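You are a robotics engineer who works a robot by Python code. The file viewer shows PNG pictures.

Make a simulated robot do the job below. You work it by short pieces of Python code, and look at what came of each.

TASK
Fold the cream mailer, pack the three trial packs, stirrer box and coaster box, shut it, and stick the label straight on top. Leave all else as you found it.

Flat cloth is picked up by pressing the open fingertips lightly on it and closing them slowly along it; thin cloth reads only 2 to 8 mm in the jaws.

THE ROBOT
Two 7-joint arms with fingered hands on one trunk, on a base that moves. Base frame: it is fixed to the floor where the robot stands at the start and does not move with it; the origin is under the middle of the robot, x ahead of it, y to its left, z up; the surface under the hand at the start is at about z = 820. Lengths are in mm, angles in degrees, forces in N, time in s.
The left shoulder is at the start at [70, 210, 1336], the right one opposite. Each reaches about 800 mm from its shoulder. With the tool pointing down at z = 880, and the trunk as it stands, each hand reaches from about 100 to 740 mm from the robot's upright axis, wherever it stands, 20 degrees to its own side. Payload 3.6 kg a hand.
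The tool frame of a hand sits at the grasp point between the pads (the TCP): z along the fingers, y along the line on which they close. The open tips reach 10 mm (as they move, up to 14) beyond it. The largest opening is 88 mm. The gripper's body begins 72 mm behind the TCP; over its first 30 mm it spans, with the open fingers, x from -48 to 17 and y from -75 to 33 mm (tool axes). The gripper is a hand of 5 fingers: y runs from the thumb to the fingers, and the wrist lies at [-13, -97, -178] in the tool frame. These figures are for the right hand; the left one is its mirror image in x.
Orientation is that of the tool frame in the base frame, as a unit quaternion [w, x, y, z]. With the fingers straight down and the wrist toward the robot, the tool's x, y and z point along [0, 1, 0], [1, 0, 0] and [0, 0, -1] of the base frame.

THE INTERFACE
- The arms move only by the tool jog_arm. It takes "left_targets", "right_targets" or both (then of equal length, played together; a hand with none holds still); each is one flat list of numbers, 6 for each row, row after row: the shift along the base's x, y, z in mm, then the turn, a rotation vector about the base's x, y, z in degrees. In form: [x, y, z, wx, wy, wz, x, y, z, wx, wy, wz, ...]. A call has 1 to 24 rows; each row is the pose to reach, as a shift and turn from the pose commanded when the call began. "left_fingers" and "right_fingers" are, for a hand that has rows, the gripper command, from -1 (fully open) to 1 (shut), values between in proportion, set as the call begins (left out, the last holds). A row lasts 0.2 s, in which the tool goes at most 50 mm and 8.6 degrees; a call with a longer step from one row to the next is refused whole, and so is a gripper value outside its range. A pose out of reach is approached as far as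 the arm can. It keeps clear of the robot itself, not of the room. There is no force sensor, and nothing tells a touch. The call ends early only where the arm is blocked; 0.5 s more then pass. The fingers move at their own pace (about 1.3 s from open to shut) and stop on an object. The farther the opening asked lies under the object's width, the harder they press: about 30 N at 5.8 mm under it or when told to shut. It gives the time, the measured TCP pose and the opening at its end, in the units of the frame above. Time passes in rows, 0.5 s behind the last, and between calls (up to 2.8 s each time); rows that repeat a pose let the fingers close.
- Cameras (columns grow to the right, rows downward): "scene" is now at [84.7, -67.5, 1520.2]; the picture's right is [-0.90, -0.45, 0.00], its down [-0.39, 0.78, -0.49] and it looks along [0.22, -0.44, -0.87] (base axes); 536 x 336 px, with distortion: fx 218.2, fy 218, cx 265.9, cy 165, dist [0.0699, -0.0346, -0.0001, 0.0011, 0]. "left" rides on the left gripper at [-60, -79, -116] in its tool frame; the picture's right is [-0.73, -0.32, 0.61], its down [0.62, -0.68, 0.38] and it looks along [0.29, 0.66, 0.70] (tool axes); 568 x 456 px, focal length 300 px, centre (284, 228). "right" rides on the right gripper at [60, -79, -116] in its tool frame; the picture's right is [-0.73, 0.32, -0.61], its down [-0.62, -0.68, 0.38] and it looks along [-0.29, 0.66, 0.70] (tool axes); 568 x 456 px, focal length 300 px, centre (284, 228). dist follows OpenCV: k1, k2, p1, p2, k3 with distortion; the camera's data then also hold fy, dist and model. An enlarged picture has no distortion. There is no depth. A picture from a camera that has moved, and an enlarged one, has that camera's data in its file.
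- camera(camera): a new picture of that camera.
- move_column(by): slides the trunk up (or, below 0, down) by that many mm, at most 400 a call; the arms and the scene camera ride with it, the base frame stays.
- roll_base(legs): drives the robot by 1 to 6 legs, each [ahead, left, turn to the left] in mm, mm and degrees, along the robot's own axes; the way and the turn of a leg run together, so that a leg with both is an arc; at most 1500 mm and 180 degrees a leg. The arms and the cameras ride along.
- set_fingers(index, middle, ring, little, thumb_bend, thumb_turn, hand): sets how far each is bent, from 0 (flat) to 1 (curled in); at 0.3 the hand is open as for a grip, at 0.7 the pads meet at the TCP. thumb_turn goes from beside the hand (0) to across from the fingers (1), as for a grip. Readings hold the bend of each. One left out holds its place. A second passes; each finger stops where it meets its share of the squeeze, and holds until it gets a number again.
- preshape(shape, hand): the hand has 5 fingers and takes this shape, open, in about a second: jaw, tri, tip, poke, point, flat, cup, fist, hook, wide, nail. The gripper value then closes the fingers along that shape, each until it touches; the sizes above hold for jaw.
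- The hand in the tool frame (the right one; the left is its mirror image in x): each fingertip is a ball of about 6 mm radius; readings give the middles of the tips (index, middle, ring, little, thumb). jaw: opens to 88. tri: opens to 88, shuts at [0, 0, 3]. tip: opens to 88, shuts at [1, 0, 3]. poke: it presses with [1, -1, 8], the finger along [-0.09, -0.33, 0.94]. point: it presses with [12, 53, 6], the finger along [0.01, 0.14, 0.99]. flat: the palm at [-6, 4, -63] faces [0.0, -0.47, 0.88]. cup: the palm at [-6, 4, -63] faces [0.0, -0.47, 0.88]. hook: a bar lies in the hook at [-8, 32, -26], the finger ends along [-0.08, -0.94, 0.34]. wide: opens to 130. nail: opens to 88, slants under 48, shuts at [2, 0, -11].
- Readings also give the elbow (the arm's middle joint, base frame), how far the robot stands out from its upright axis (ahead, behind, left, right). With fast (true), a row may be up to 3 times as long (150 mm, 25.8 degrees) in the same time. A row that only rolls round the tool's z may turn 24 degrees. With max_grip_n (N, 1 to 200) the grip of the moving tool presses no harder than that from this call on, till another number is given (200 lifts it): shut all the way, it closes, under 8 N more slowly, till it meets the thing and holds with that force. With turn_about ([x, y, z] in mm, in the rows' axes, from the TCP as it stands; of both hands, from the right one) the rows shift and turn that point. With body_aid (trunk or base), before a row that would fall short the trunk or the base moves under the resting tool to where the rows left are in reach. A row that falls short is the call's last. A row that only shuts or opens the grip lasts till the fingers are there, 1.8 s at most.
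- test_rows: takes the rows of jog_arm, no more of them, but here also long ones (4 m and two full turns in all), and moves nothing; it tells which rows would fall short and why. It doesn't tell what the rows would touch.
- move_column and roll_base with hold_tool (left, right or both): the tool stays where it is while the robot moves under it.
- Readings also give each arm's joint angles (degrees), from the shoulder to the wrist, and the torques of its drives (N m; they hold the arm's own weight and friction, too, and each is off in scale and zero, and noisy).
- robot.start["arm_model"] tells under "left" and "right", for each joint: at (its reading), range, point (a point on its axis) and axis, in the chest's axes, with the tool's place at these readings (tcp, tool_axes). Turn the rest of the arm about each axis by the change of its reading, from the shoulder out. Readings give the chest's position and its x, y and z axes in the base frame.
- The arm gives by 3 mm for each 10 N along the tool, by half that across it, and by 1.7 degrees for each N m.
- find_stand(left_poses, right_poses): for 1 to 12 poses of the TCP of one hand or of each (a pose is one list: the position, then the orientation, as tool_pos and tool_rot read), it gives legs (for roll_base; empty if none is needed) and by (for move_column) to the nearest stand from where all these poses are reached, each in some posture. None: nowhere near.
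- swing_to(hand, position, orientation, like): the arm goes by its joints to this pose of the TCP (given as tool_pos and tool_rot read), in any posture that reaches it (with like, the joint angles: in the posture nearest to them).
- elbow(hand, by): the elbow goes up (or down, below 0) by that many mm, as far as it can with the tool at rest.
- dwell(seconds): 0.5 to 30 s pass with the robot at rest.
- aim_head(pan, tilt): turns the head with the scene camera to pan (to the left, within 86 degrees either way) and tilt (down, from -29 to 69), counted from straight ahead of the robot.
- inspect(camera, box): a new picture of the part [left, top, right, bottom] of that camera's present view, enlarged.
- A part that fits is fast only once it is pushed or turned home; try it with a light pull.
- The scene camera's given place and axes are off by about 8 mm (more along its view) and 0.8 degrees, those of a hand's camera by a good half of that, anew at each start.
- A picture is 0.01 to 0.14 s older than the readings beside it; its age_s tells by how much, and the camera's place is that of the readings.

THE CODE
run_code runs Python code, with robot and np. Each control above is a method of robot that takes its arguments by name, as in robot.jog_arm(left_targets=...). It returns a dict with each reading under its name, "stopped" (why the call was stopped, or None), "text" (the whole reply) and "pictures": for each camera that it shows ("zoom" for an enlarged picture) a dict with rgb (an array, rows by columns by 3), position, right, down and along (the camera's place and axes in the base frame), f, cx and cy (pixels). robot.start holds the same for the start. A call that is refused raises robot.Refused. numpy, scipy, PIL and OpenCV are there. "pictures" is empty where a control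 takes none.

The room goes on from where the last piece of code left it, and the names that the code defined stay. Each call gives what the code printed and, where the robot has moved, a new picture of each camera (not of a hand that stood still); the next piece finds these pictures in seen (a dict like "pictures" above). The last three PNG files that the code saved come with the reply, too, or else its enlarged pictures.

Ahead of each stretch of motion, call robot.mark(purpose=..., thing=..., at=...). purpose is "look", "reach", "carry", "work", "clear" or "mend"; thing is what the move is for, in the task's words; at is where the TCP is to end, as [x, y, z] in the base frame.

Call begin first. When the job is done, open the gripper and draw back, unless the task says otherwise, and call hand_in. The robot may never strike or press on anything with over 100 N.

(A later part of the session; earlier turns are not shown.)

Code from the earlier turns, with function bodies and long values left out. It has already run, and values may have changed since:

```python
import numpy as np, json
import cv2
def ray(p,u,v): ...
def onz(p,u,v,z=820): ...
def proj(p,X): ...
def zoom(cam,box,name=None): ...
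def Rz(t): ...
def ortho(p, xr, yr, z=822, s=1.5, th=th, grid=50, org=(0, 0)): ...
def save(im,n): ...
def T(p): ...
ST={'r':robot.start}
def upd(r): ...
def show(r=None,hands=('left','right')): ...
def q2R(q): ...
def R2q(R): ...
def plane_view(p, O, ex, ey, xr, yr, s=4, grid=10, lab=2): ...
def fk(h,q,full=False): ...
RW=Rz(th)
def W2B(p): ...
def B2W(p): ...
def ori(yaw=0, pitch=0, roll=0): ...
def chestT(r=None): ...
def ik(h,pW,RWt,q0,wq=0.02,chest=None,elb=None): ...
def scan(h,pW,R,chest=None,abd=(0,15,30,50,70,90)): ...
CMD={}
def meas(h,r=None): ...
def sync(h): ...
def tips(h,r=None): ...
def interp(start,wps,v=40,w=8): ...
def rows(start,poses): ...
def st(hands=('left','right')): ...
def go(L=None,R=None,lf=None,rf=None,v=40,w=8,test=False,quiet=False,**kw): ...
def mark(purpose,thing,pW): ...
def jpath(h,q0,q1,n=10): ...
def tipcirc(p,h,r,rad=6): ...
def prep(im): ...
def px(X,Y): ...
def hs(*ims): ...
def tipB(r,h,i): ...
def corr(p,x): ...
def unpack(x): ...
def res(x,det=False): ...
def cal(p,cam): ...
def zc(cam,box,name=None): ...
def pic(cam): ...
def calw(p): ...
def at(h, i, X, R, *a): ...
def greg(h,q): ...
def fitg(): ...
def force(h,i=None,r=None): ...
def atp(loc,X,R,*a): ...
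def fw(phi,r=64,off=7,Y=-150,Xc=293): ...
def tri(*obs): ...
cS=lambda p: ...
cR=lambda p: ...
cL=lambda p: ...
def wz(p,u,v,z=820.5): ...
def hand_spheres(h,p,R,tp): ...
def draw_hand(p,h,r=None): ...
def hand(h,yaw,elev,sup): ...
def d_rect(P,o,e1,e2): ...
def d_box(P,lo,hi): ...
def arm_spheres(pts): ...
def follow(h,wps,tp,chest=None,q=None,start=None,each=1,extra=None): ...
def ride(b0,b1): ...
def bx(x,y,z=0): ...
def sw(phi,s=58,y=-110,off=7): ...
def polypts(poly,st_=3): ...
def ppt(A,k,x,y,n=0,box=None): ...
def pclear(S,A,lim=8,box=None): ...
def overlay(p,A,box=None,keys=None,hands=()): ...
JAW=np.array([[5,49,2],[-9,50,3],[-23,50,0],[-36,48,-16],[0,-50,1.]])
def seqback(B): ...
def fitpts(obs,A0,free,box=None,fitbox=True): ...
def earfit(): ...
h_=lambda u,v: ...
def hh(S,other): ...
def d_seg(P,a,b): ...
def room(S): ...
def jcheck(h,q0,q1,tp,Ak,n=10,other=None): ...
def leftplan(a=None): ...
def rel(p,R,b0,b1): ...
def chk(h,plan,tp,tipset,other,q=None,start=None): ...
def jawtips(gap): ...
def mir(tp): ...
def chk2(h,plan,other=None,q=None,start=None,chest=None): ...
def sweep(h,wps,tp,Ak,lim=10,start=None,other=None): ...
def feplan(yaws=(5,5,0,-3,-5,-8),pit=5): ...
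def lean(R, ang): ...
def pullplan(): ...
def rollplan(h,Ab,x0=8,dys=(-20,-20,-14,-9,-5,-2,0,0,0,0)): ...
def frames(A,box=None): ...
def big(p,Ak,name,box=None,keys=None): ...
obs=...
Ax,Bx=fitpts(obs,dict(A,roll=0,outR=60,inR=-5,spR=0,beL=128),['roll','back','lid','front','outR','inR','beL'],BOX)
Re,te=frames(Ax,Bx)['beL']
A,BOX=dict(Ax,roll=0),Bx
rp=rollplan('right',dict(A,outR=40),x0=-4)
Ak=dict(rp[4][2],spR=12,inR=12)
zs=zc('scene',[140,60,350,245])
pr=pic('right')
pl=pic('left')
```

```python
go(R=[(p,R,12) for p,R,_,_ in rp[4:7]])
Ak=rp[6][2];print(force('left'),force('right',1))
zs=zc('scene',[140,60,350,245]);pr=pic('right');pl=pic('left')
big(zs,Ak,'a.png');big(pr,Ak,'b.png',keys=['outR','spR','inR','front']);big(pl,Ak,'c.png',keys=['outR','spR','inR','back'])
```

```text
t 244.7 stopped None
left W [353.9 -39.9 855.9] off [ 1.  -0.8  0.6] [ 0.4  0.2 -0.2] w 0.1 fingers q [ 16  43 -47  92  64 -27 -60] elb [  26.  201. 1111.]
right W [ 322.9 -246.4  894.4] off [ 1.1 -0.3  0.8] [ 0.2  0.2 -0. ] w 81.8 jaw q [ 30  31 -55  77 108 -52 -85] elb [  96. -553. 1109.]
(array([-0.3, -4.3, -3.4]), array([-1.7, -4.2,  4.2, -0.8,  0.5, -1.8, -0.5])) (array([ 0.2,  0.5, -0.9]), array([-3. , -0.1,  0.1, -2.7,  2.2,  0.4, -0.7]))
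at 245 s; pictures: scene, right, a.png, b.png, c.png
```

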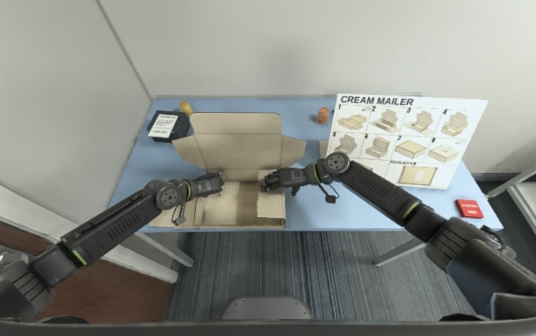

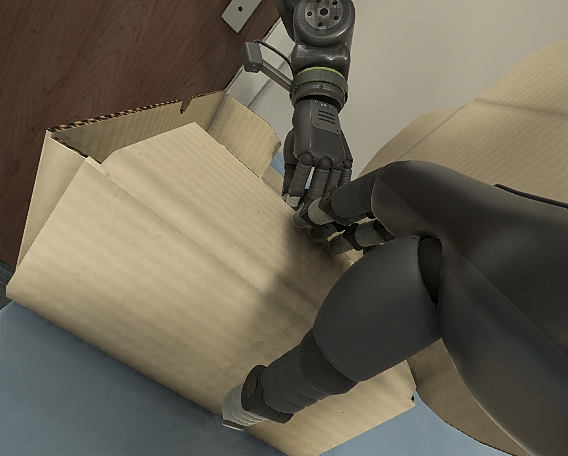

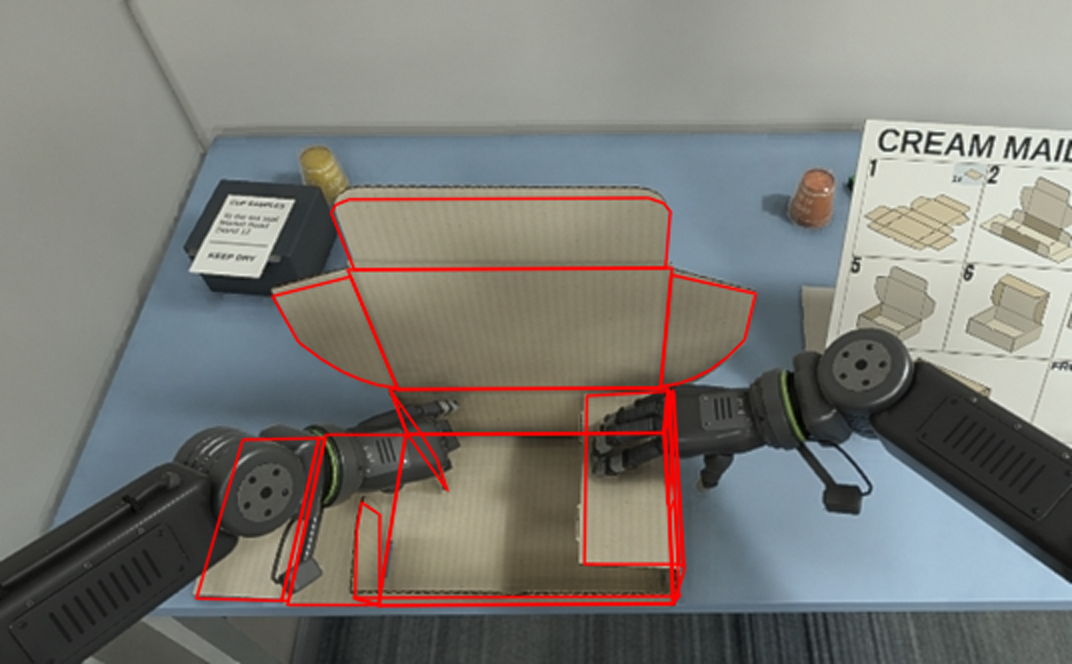

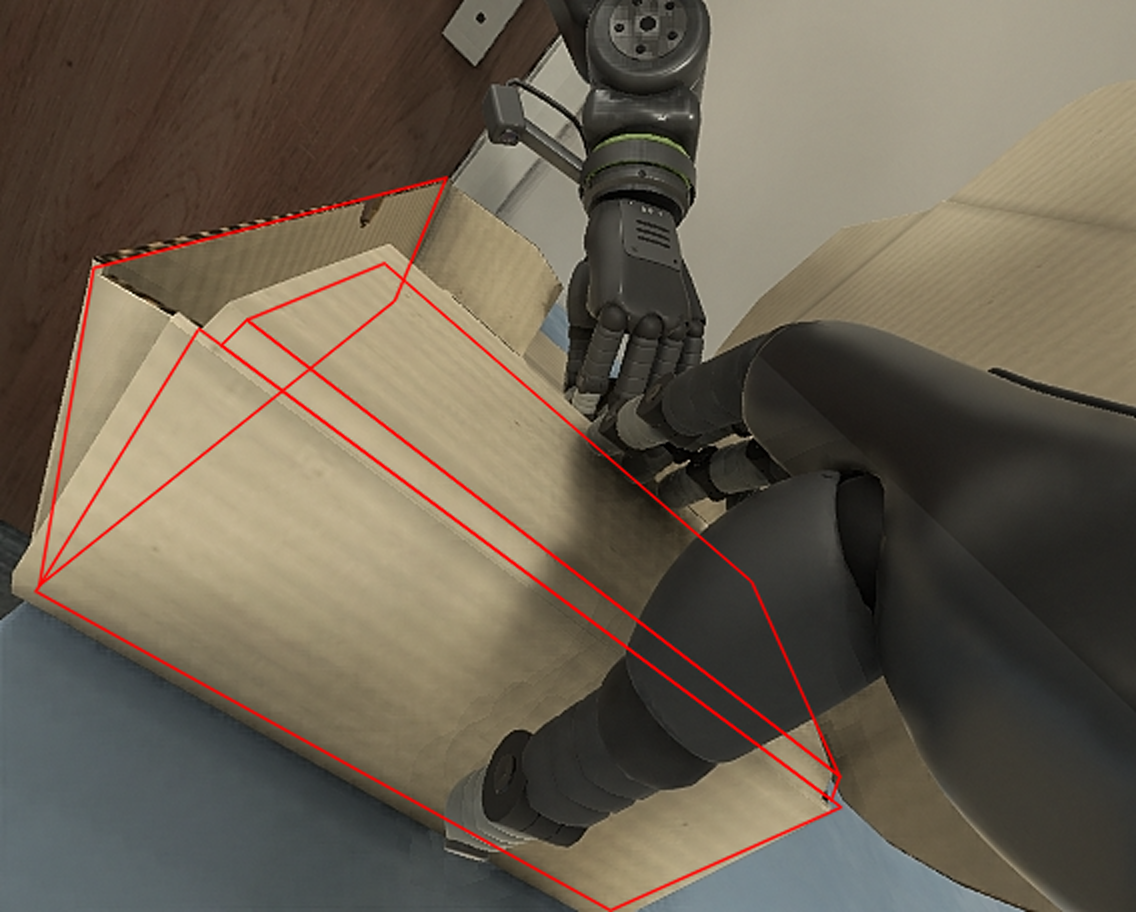

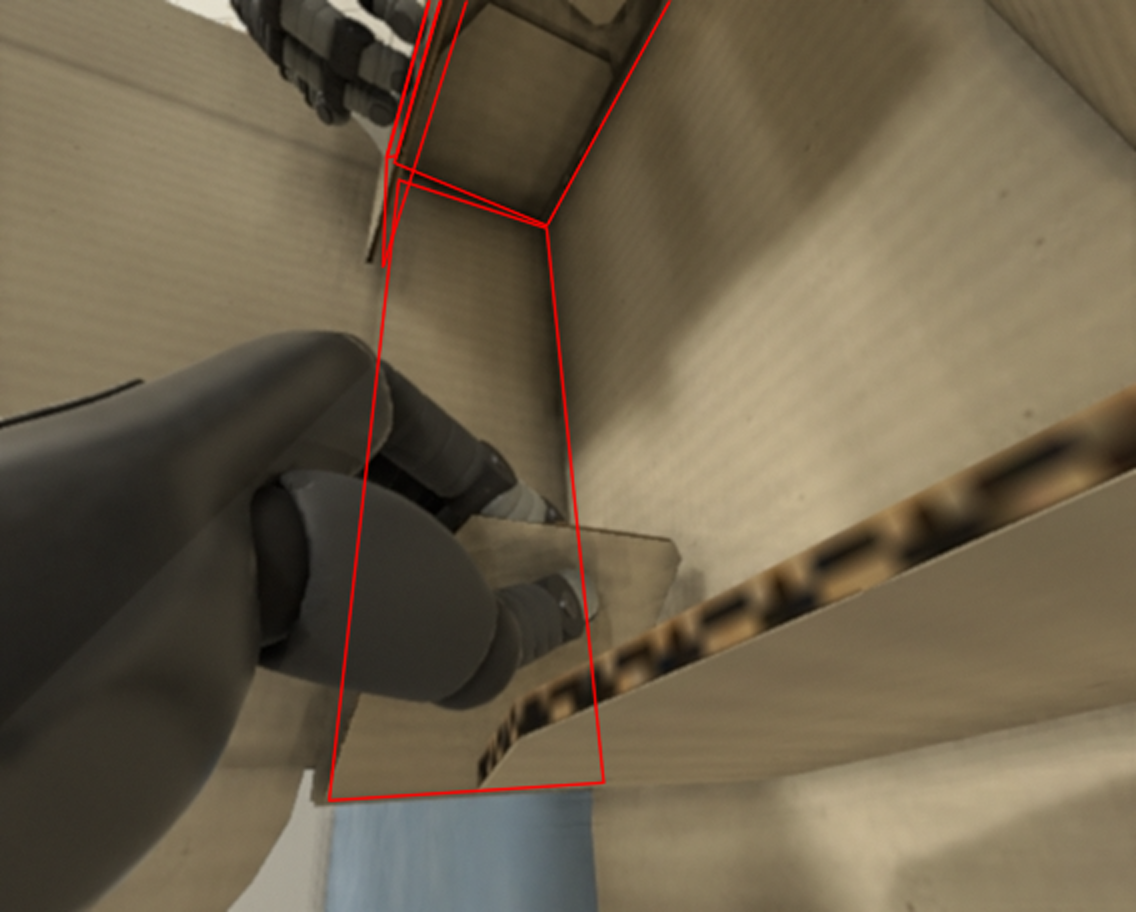

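```python
g_=lambda gap:1-gap/44
go(R=[(rp[7][0],rp[7][1],12)],rf=g_(64),max_grip_n=25,quiet=True)
go(R=[(rp[8][0],rp[8][1],10)],rf=g_(38))
Ak=rp[8][2];print(force('left'),force('right',1),ST['r']['right_fingertips'])
zs=zc('scene',[140,60,350,245]);pr=pic('right');pl=pic('left')
big(zs,Ak,'a.png');big(pr,Ak,'b.png',keys=['outR','spR','inR','front']);big(pl,Ak,'c.png',keys=['outR','spR','inR','back'])
```

```text
t 248.1 stopped None
left W [352.6 -39.2 856.8] off [-0.2 -0.   1.5] [ 0.3  0.  -0.2] w 0.1 fingers q [ 16  43 -47  92  65 -27 -60] elb [  29.  199. 1112.]
right W [ 323.2 -248.6  870. ] off [ 1.4  4.1 13.8] [ 2.4 -0.8 -0.2] w 72.6 jaw q [ 38  31 -67  79  91 -48 -67] elb [ 123. -552. 1125.]
(array([-3.4, -4.2, -0.7]), array([-0.8, -3.3,  3.7, -1.8,  1.8, -1.4, -0.8])) (array([  2.5,  -3.3, -25.9]), array([-0.2, -0.2,  0.2, -0.8,  0.4, -0. , -0.4])) [[5.4, 47.3, 2.0], [-9.1, 47.0, 2.7], [-22.4, 42.8, -1.8], [-36.1, 39.1, -12.5], [0.5, -34.4, 4.3]]
at 248 s; pictures: scene, right, a.png, b.png, c.png
```

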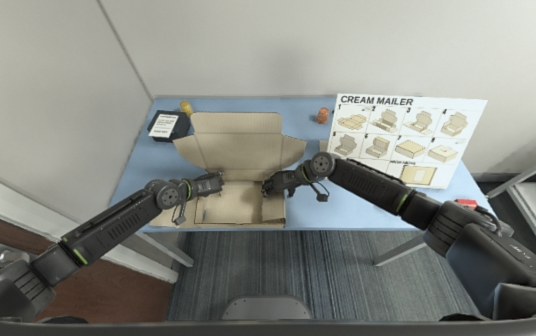

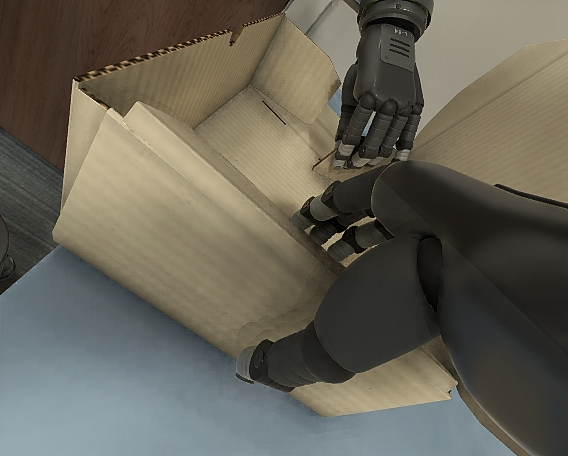

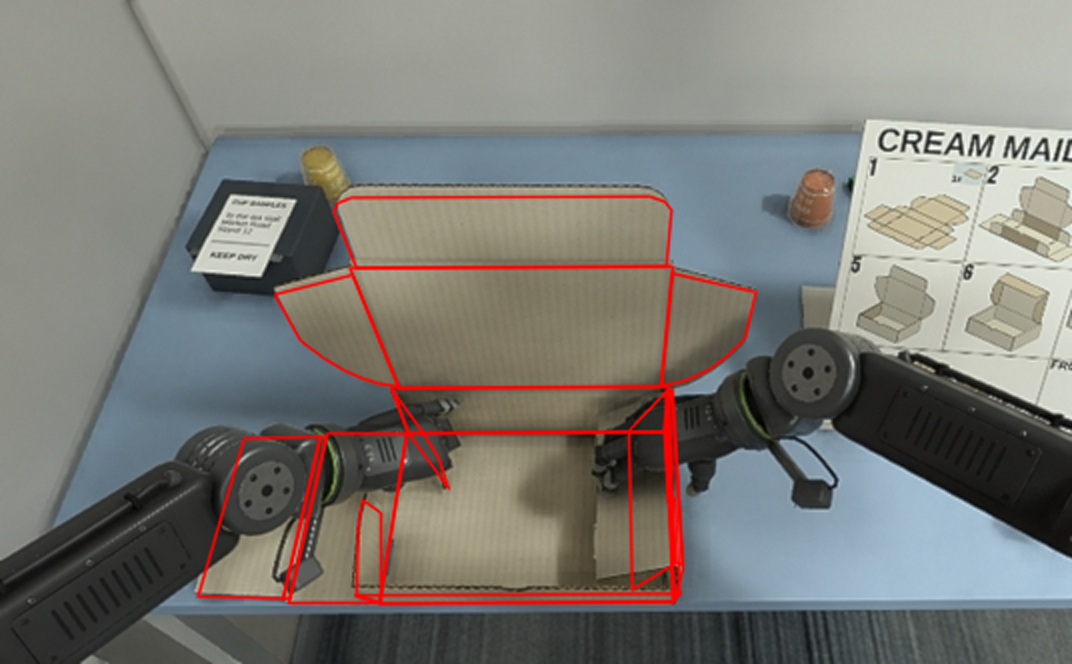

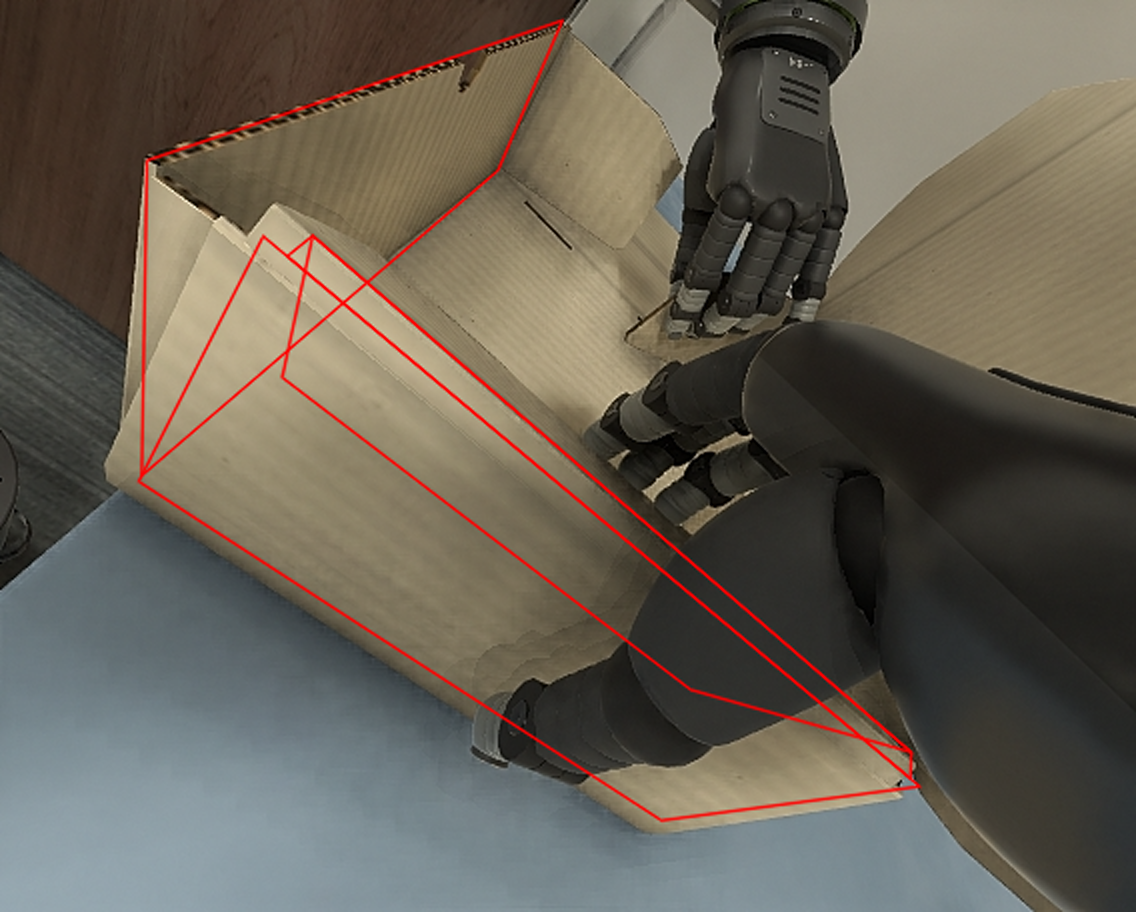

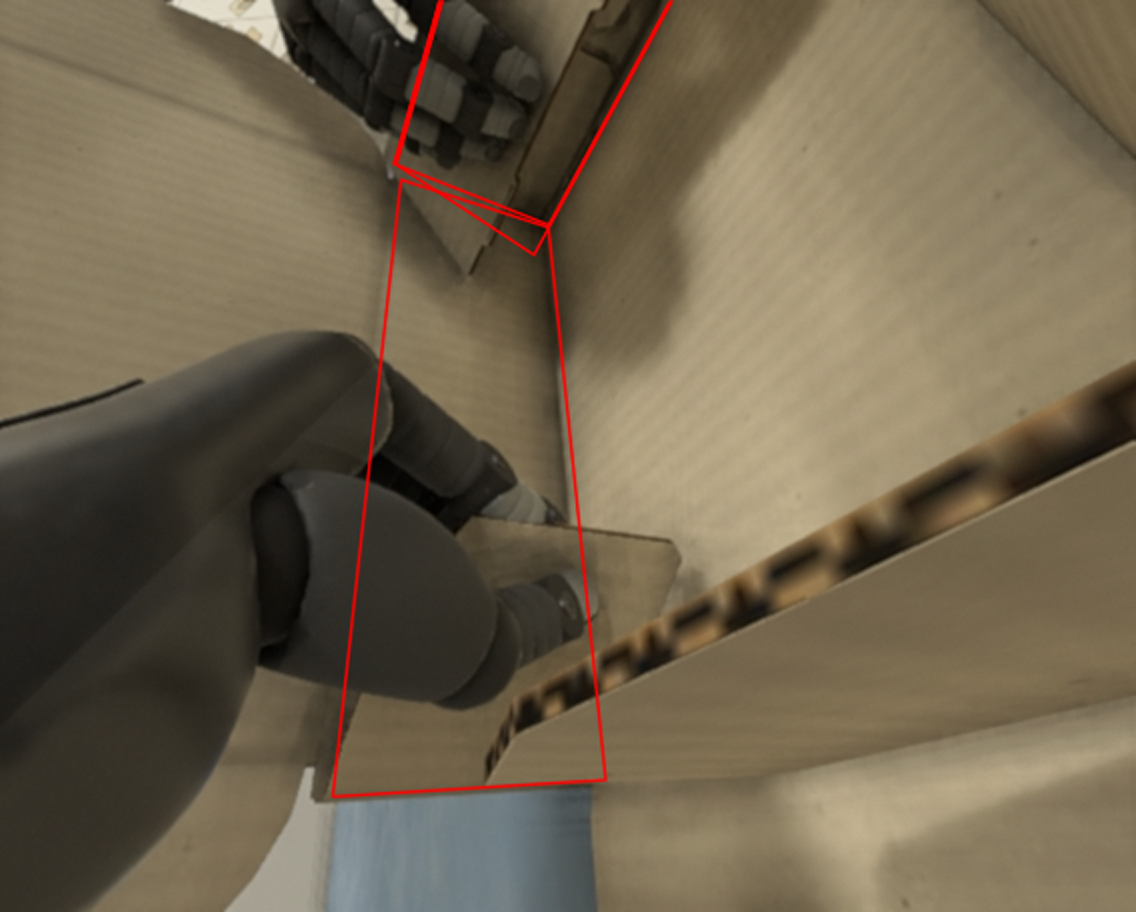

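```python
z1=zc('left',[210,0,370,150]);z2=zc('right',[30,40,230,200]);z3=zc('scene',[235,160,305,235])
save(cv2.resize(z1['rgb'],None,fx=2,fy=2,interpolation=cv2.INTER_CUBIC),'a.png');save(cv2.resize(z2['rgb'],None,fx=2,fy=2,interpolation=cv2.INTER_CUBIC),'b.png');save(cv2.resize(z3['rgb'],None,fx=2,fy=2,interpolation=cv2.INTER_CUBIC),'c.png')
print([(t-bx(0,0)).round(1) for t in tips('right')])
```

```text
[array([ -2.9, -69.3,  52.6]), array([ 11.6, -69.6,  52. ]), array([ 24.8, -74.5,  56. ]), array([ 38.4, -79.7,  66.2]), array([   1.8, -149.8,   38.4])]
at 250 s; pictures: a.png, b.png, c.png
```

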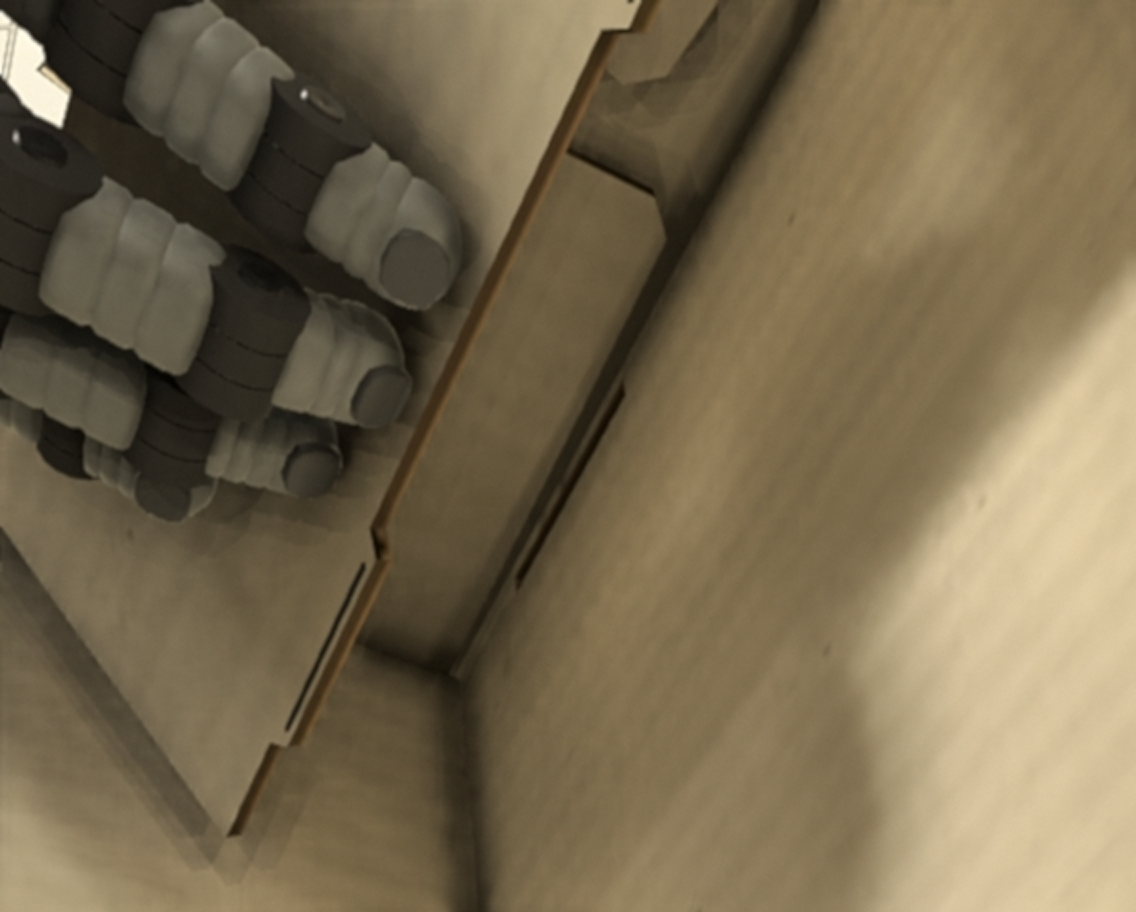

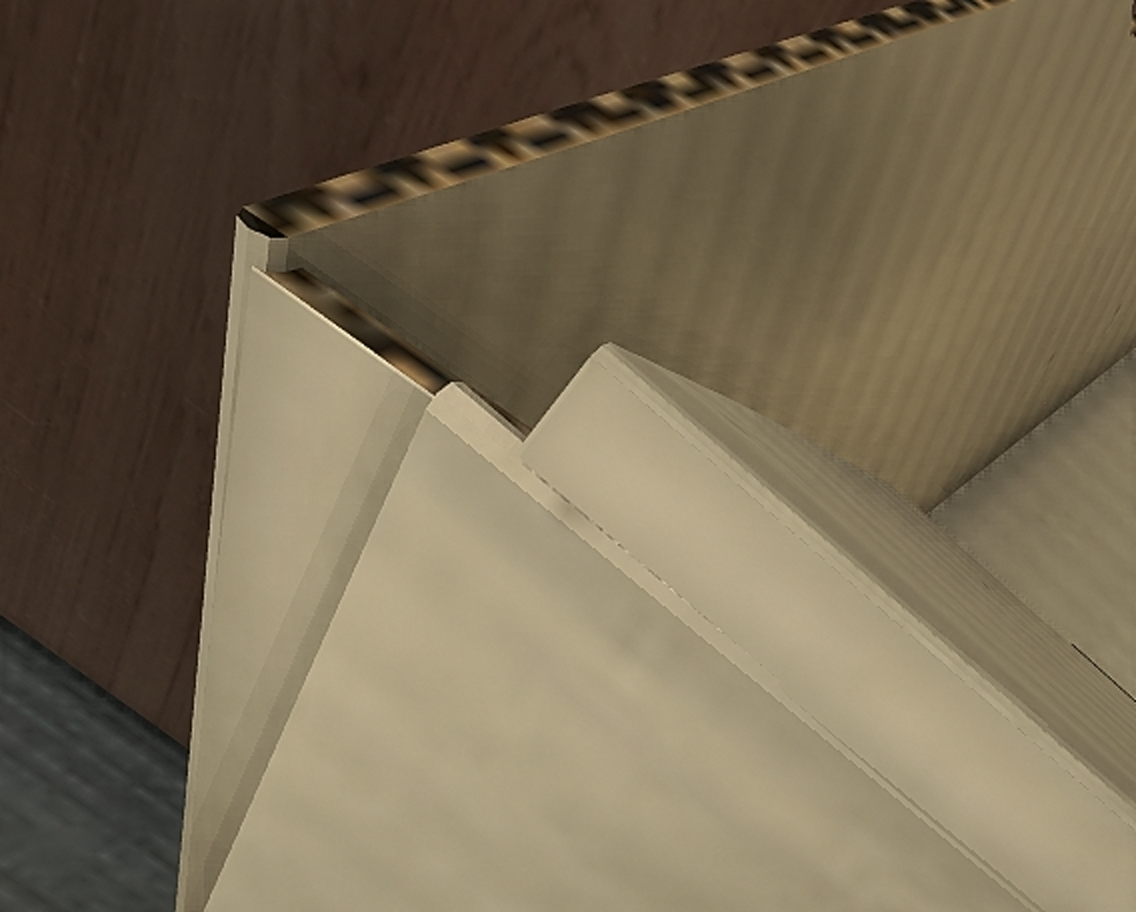

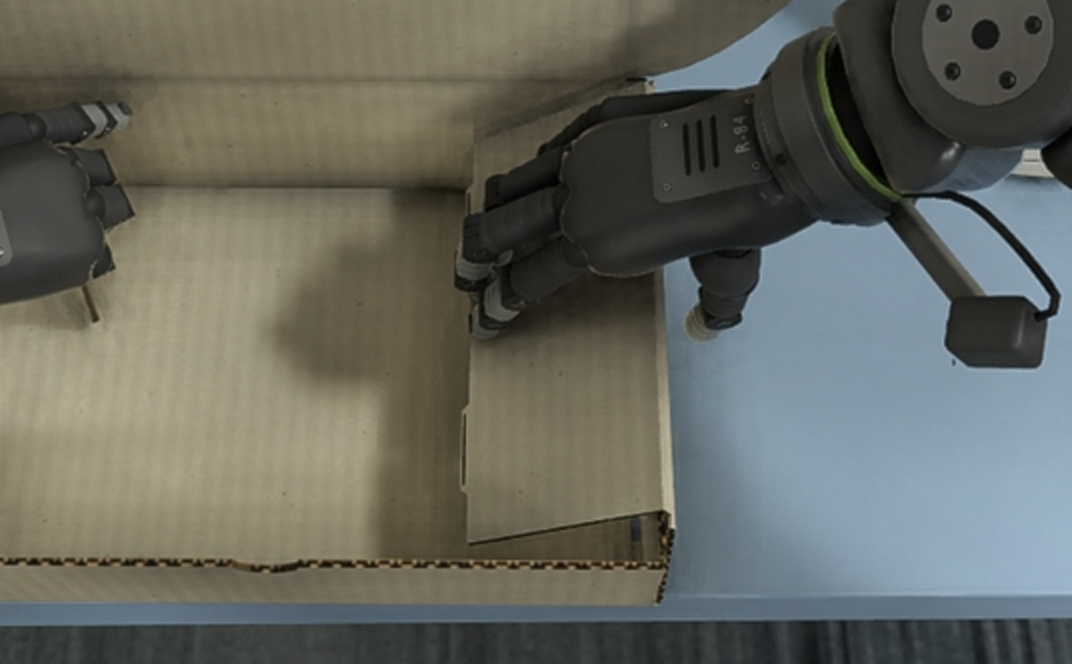

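```python
obs=[(z2,'front',(-164.5,-130),h_(262,222)),(z3,'front',(-164.5,-130),h_(668,567)),(z3,'base',(-87.5,-131.5),h_(660,602)),(z3,'inR',(-81,-294),h_(468,543)),(z3,'inR',(-83,-218),h_(660,511)),(z2,'inR',(-83,-218),h_(607,350)),(z2,'outR',(-87,-212),h_(450,390)),
(z1,'inR',(81,-294),h_(233,833)),(z1,'base',(87.5,-131.5),h_(457,678)),(z1,'beR',(95,-211),h_(655,193)),(z1,'beR',(90,-205),h_(665,235)),(z1,'feR',(-95,-211),h_(617,80)),(z1,'feR',(-90,-205),h_(665,78)),(pl,'back',(164.5,130),h_(315,800)),(pl,'base',(87.5,131.5),h_(592,785)),(zs,'wingR',(302,-191),h_(756,290)),(zs,'inL',(-81,294),h_(197,594))]
Ax,Bx=fitpts(obs,dict(A,outR=90,spR=45,inR=77,feR=92,beR=90,front=80,back=85),['back','lid','front','outR','spR','inR','feR','beR'],BOX)
big(z1,Ax,'a.png',Bx);big(z2,Ax,'b.png',Bx);big(z3,Ax,'c.png',Bx)
```

```text
fit {'back': 88.0, 'lid': 0.2, 'front': 77.8, 'outR': 87.7, 'spR': 57.4, 'inR': 65.1, 'feR': 99.0, 'beR': 86.2} [ 320.6 -131.7] -0.5 res [1.  1.8 2.2 1.3 2.  4.  3.6 0.5 1.9 1.  1.3 3.4 4.9 4.4 2.9 0.8 0.9]
at 250 s; pictures: a.png, b.png, c.png
```

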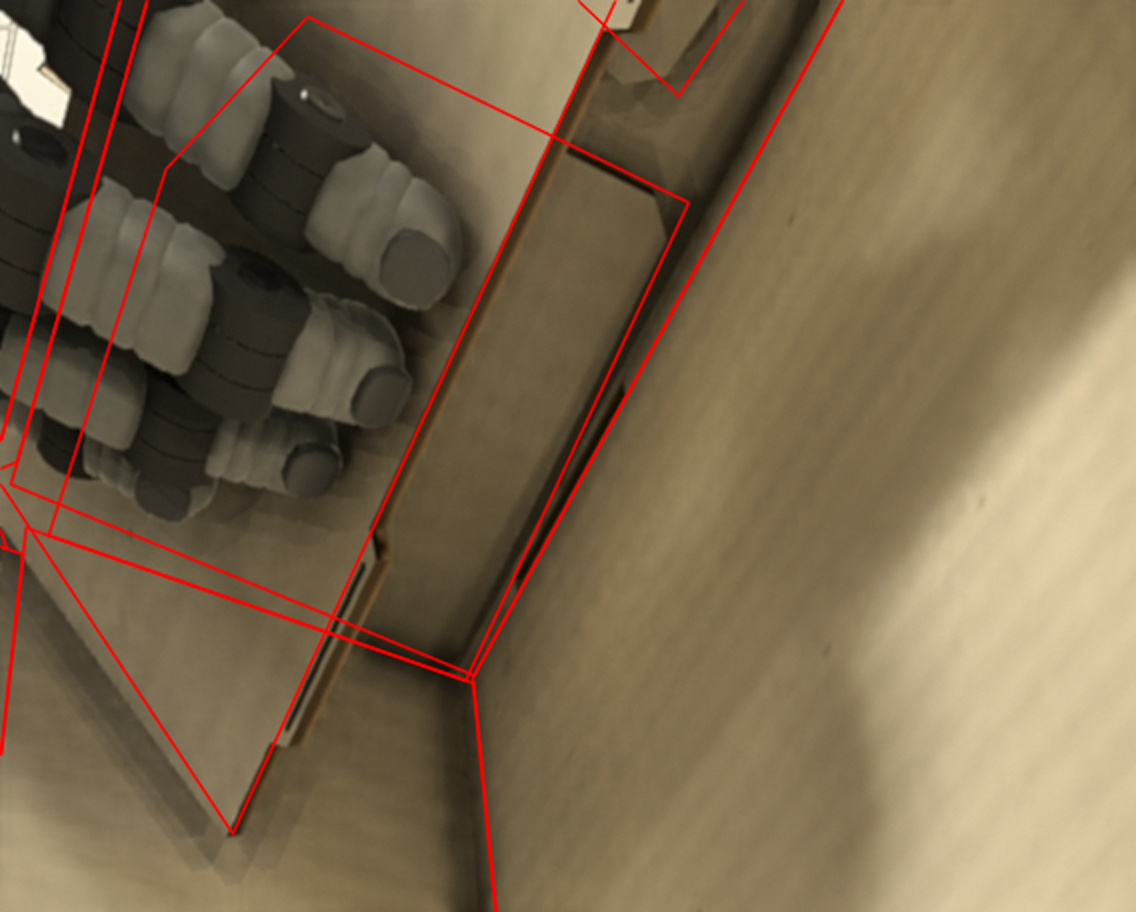

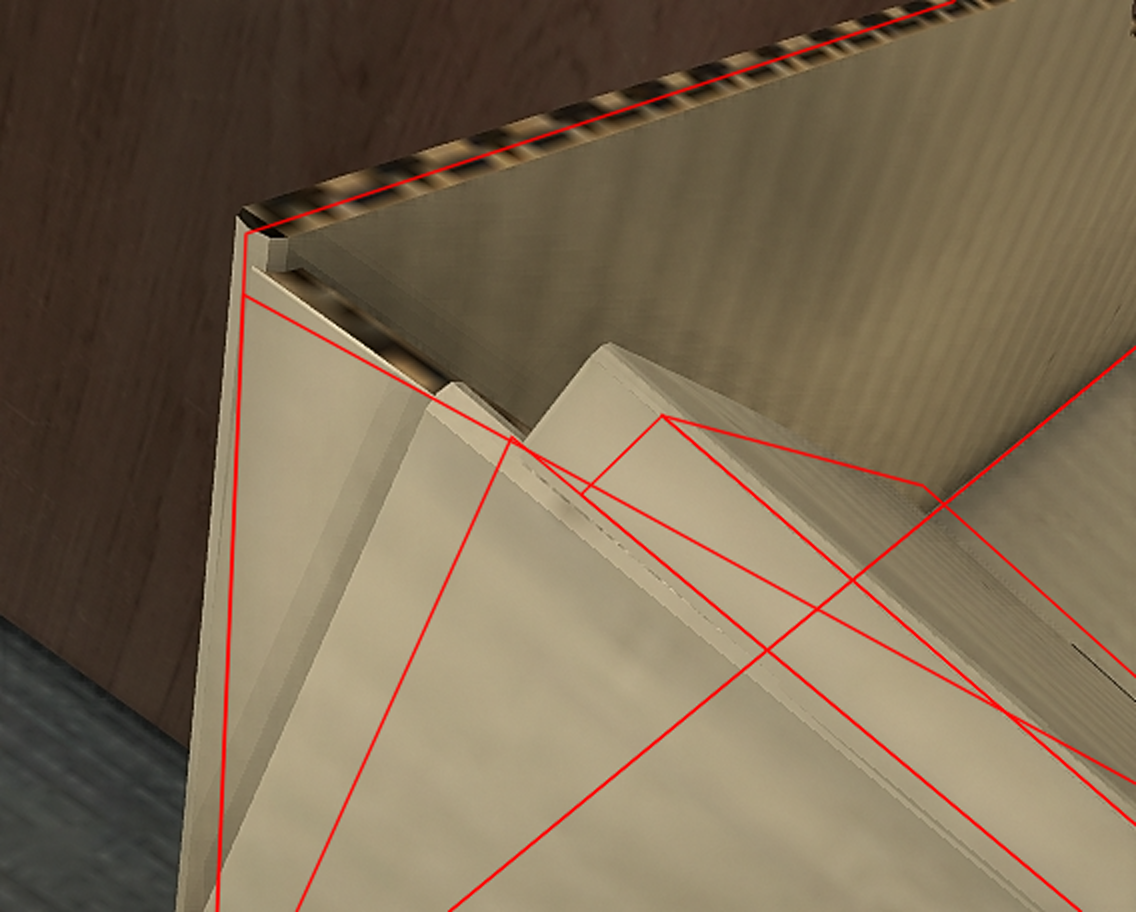

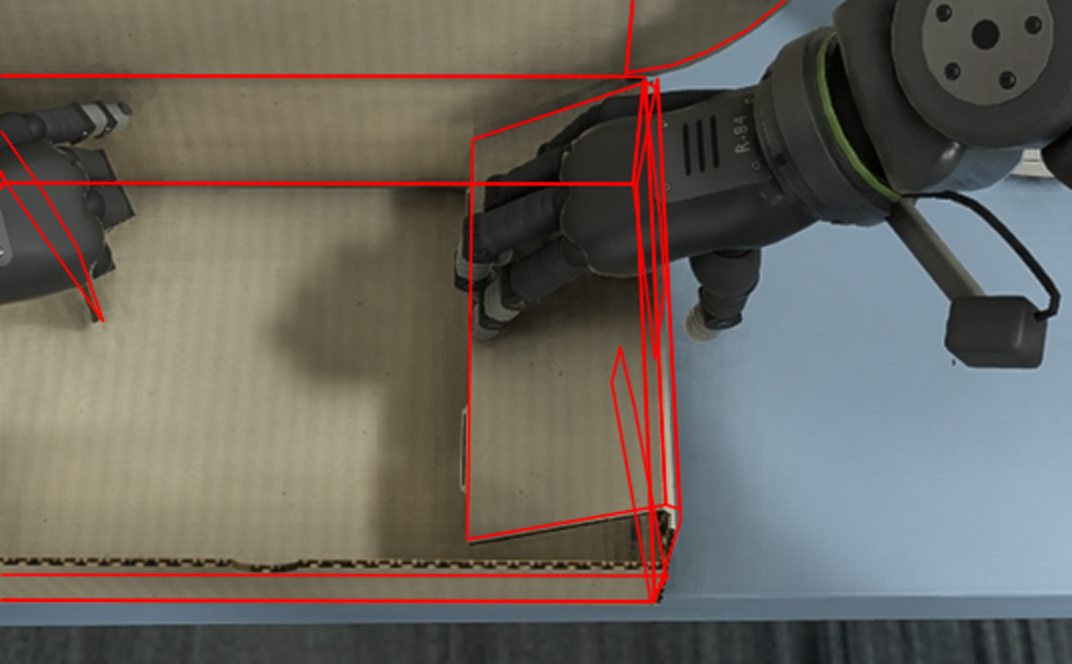

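```python
z1_old=z1;z2_old=z2
pu=rp[6][0]+[0,2,1]
mark('mend','right side wall of the mailer',pu)
go(R=[(rp[7][0]+[0,0,2],rp[7][1],14),(pu,rp[6][1],14)],rf=g_(84))
print(force('left'),force('right',1))
z1=zc('left',[210,0,370,150]);z2=zc('right',[20,90,220,250]);z3=zc('scene',[235,160,305,235])
up=lambda p,n:save(cv2.resize(p['rgb'],None,fx=2,fy=2,interpolation=cv2.INTER_CUBIC),n)
up(z1,'a.png');up(z2,'b.png');up(z3,'c.png')
```

```text
t 251.7 stopped None
left W [353.5 -39.8 855.7] off [ 0.7 -0.7  0.4] [ 0.4  0.2 -0. ] w 0.1 fingers q [ 16  43 -47  92  64 -27 -60] elb [  28.  202. 1112.]
right W [ 324.5 -243.2  895.7] off [2.7 0.9 1.1] [ 0.1  0.2 -0. ] w 80.6 jaw q [ 31  31 -56  78 108 -52 -85] elb [  98. -557. 1106.]
(array([ 0.7, -4.8, -4.1]), array([-0.9, -3.8,  4. , -1.4,  1.3, -1.7, -0.7])) (array([ 0.4, -0.6,  1.9]), array([-1.7,  1.1, -1. , -1.5,  1.9,  0.6, -0.5]))
at 252 s; pictures: scene, right, a.png, b.png, c.png
```

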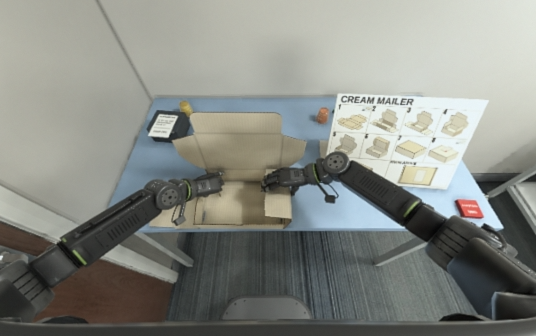

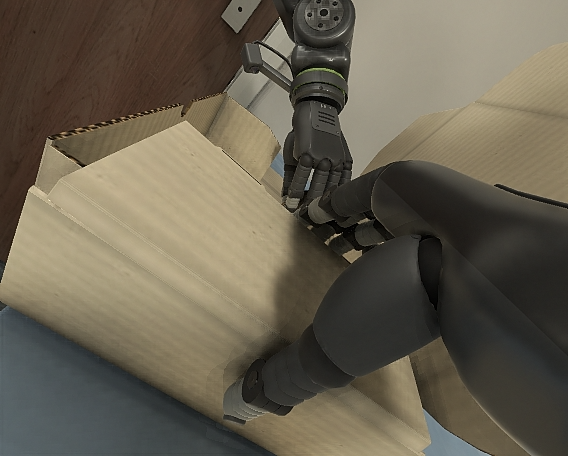

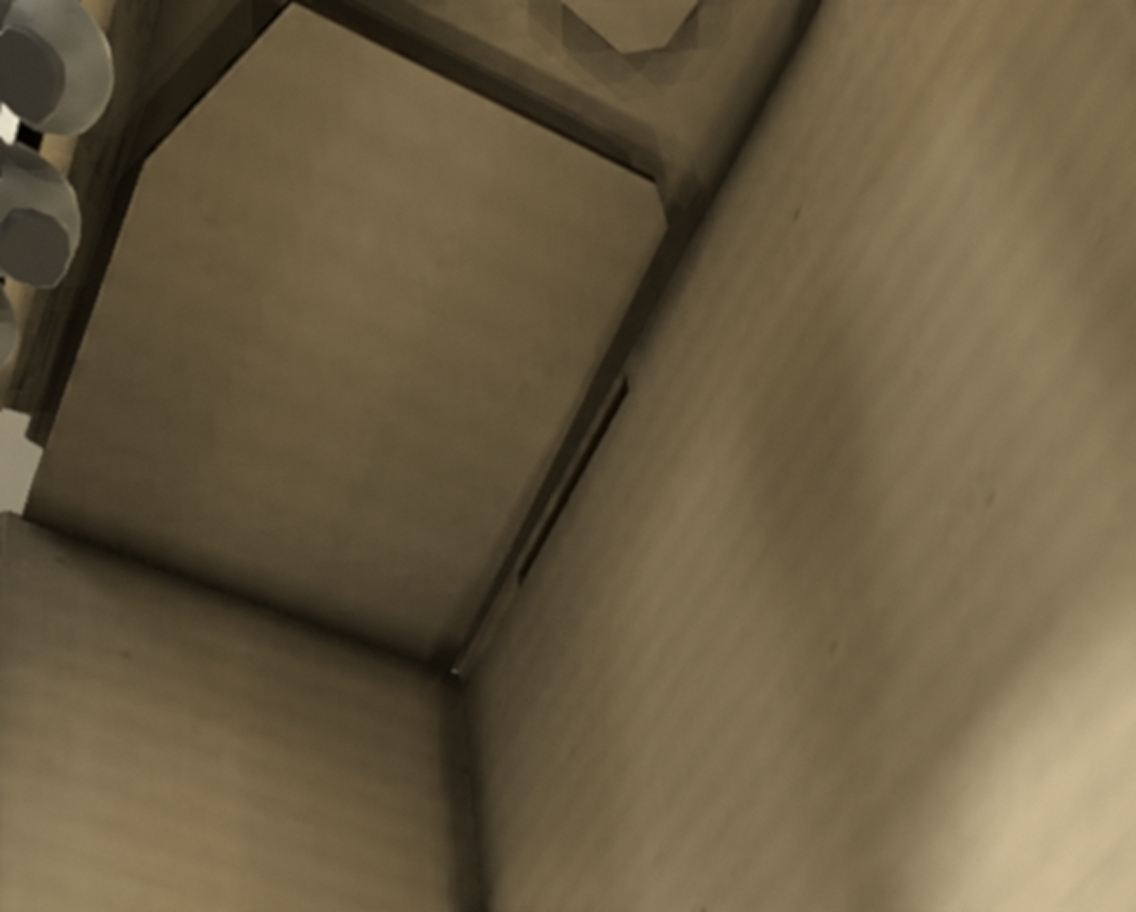

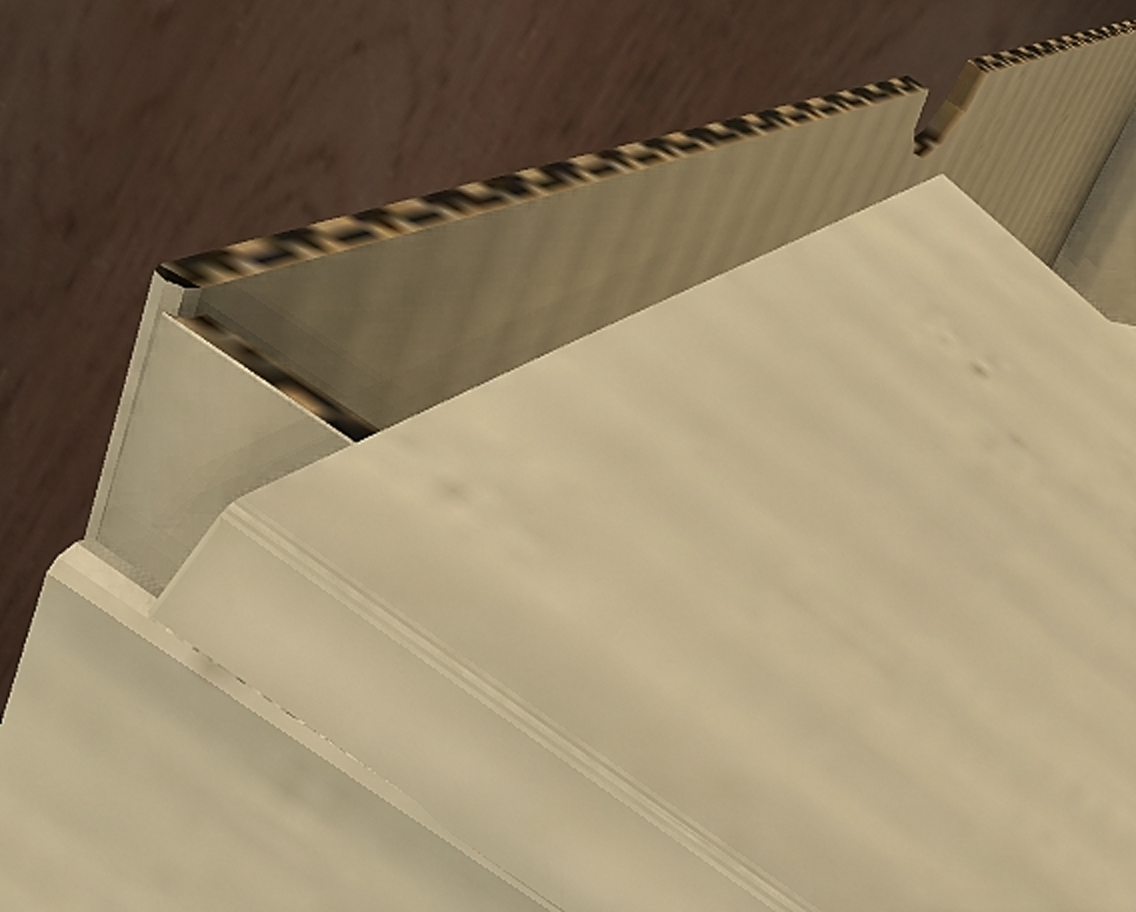

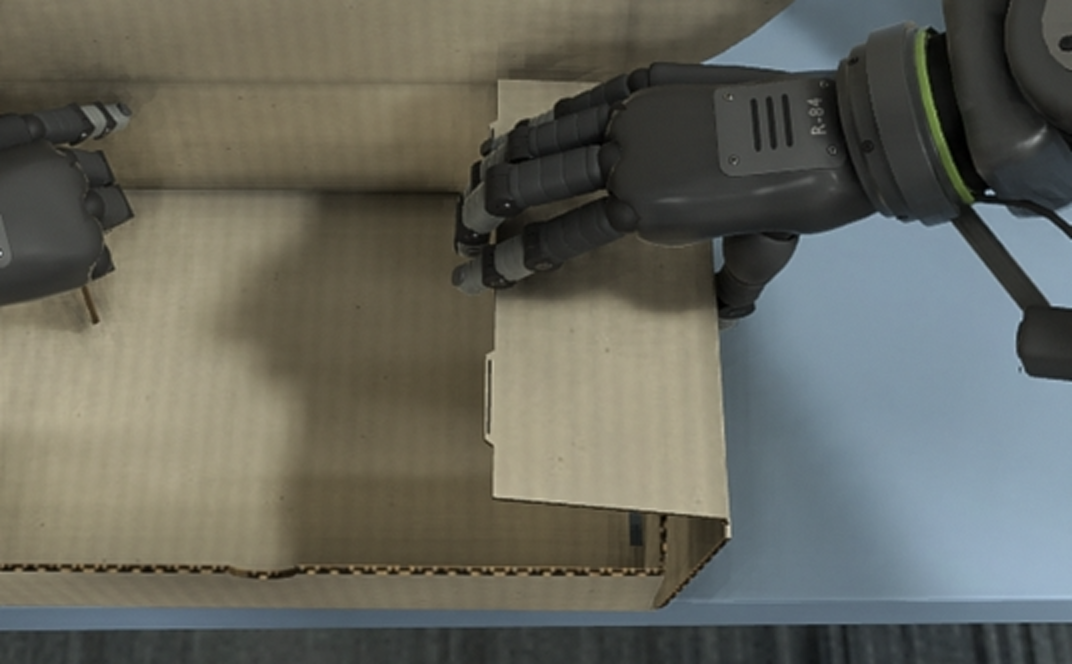

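```python
from scipy.optimize import brentq
def rayW(p,u,v):
    d=np.array(p['along'])+np.array(p['right'])*(u-p['cx'])/p['f']+np.array(p['down'])*(v-p['cy'])/p['f'];d=RW.T@d if np.allclose(W2B(np.array([1.,0,0]))-W2B(np.zeros(3)),RW@[1,0,0]) else RW@d
    return B2W(np.array(p['position'])),d/np.linalg.norm(d)
def nrm(p,a,b):
    n=np.cross(rayW(p,*h_(*a))[1],rayW(p,*h_(*b))[1]);return Rz(np.radians(0.3))@n/np.linalg.norm(n)
for name,p,side,top in(('jam',z2_old,((237,217),(178,910)),((253,268),(435,395))),('now',z2,((155,272),(85,540)),((163,312),(357,440)))):
    ns=nrm(p,*side);b=brentq(lambda b:ns@[-np.cos(b),0,np.sin(b)],1.0,2.0);nt=nrm(p,*top)
    sd=np.array([-np.cos(b),0,np.sin(b)]);nn=np.array([np.sin(b),0,np.cos(b)])
    for sl in (0,.052):
        e=brentq(lambda e:nt@(np.cos(e)*np.array([0,-1,0])+np.sin(e)*nn-sl*sd),0.8,2.4);print(name,'front',np.degrees(b).round(1),'slope',sl,'ear',np.degrees(e).round(1))
    print('cam',rayW(p,0,0)[0]-bx(0,0))
# back ear outline from the left camera, on the plane y=-127
for uv in((145,160),(293,2),(657,181),(668,222),(22,517),(452,668),(622,52),(668,47),(560,0)):
    o,d=rayW(z1,*h_(*uv));y=bx(0,-128.5)[1];print(uv,(o+d*(y-o[1])/d[1]-bx(0,0)).round(1))
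print([(t-bx(0,0)).round(1) for t in tips('right')])
```

```text
jam front 80.2 slope 0 ear 86.9
jam front 80.2 slope 0.052 ear 90.4
cam [ -60.85418536 -207.01242955  145.45441324]
now front 80.1 slope 0 ear 81.6
now front 80.1 slope 0.052 ear 85.7
cam [ -59.75812326 -225.5004028   143.86984945]
(145, 160) [  29.9 -128.5   74.5]
(293, 2) [   4.7 -128.5   63.2]
(657, 181) [   2.8 -128.5   10.6]
(668, 222) [   6.6 -128.5    6.5]
(22, 517) [  86.5 -128.5   76.5]
(452, 668) [  83.8 -128.5    3.7]
(622, 52) [  -8.5 -128.5   22.7]
(668, 47) [ -11.6 -128.5   17.5]
(560, 0) [ -10.1 -128.5   32.7]
[array([ -1. , -66.2,  90.1]), array([ 12.5, -66.3,  90.5]), array([ 26.7, -66.9,  92.9]), array([ 40. , -74.5, 107.5]), array([   3.2, -154.6,   51.6])]
at 252 s; pictures: none, as the robot has not moved
```

```python
def tri2(*obs):
    M=np.zeros((3,3));b=np.zeros(3);L=[]
    for p,uv in obs:
        o,d=rayW(p,*uv);P=np.eye(3)-np.outer(d,d);M+=P;b+=P@o;L.append((o,P))
    x=np.linalg.solve(M,b);return x,max(np.linalg.norm(P@(x-o)) for o,P in L)
def tobox(x): return Rz(np.radians(-BOX['a']))@(x-bx(0,0))
BOX=dict(Bx)
for n,a,b in(('inner tip corner',(942,175),(493,497)),('inner root corner',(232,503),(725,519)),('outer top corner',(62,555),(729,537)),('front top corner',(165,272),(664,573)),('notch R',(915,82),(298,571))):
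    x,e=tri2((z2,h_(*a)),(z3,h_(*b)));print(n,tobox(x).round(1),round(e,1))
print([tobox(t).round(1) for t in tips('right')]);print([tobox(t).round(1) for t in tips('left')])
print(tobox(meas('right')[0]),tobox(CMD['right'][0]))
```

```text
inner tip corner [-82.3 -74.1  90.7] 0.6
inner root corner [ -86.1 -150.4   81.2] 0.7
outer top corner [ -90.  -152.3   74.6] 1.0
front top corner [-102.3 -130.2   75.2] 0.9
notch R [-101.4  -10.5   75. ] 0.4
[array([ -0.1, -66.7,  90.1]), array([ 13.4, -66.7,  90.5]), array([ 27.6, -67.2,  92.9]), array([ 40.9, -74.7, 107.5]), array([   4.9, -155.1,   51.6])]
[array([35.6, 82.5, 29.5]), array([45.5, 90.8, 35.2]), array([53.6, 93.9, 44.2]), array([77.7, 70.7, 66.8]), array([31.8, 94.3, 33.6])]
[   4.88659911 -111.5038357    73.4       ] [   2.19150946 -112.40076689   72.34437789]
at 252 s; pictures: none, as the robot has not moved
```

```python
def Rtip(h,x,y,z,pit,gap=88,dy=0,i=0):
    sg=-1 if h=='right' else 1;R=ori(BOX['a']-sg*(90+dy),pit);tp=jawtips(gap);loc=(tp if h=='right' else mir(tp))[i]
    return (bx(x,y,z)-R@loc,R)
w=[Rtip('right',-3,-74,125,25)+(20,),Rtip('right',-3,-100,162,28)+(25,),Rtip('right',-3,-180,163,34,dy=-4)+(30,),Rtip('right',-3,-190,132,36,dy=-6)+(20,)]
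follow('right',w,JAW)
mark('mend','right side wall of the mailer',w[-1][0])
go(R=w,rf=-1)
z2=pic('right');z3=zc('scene',[235,160,325,235]);up(z2,'b.png');up(z3,'c.png')
```

```text
0 [ 322. -251.  928.] [ 32  35 -55  84 109 -52 -81] e0 elb [  96. -571. 1120.] {} 
1 [ 321. -276.  963.] [ 31  40 -51  88 114 -54 -81] e0 elb [  87. -593. 1132.] {} 
2 [ 318. -354.  960.] [ 23  46 -42  84 126 -60 -94] e0 elb [  50. -622. 1136.] {} 
3 [ 316. -363.  927.] [  20   44  -40   77  129  -62 -102] e0 elb [  44. -610. 1122.] {} 
t 254.0 stopped None
left W [353.4 -40.4 855.6] off [ 0.6 -1.3  0.3] [ 0.3  0.2 -0.3] w 0.1 fingers q [ 16  43 -47  92  64 -27 -60] elb [  28.  202. 1112.]
right W [ 316.5 -364.9  925.3] off [ 0.2 -2.1 -1.8] [0.2 0.4 0.1] w 83.3 jaw q [  20   44  -41   77  129  -62 -102] elb [  43. -613. 1124.]
at 254 s; pictures: scene, right, b.png, c.png
```

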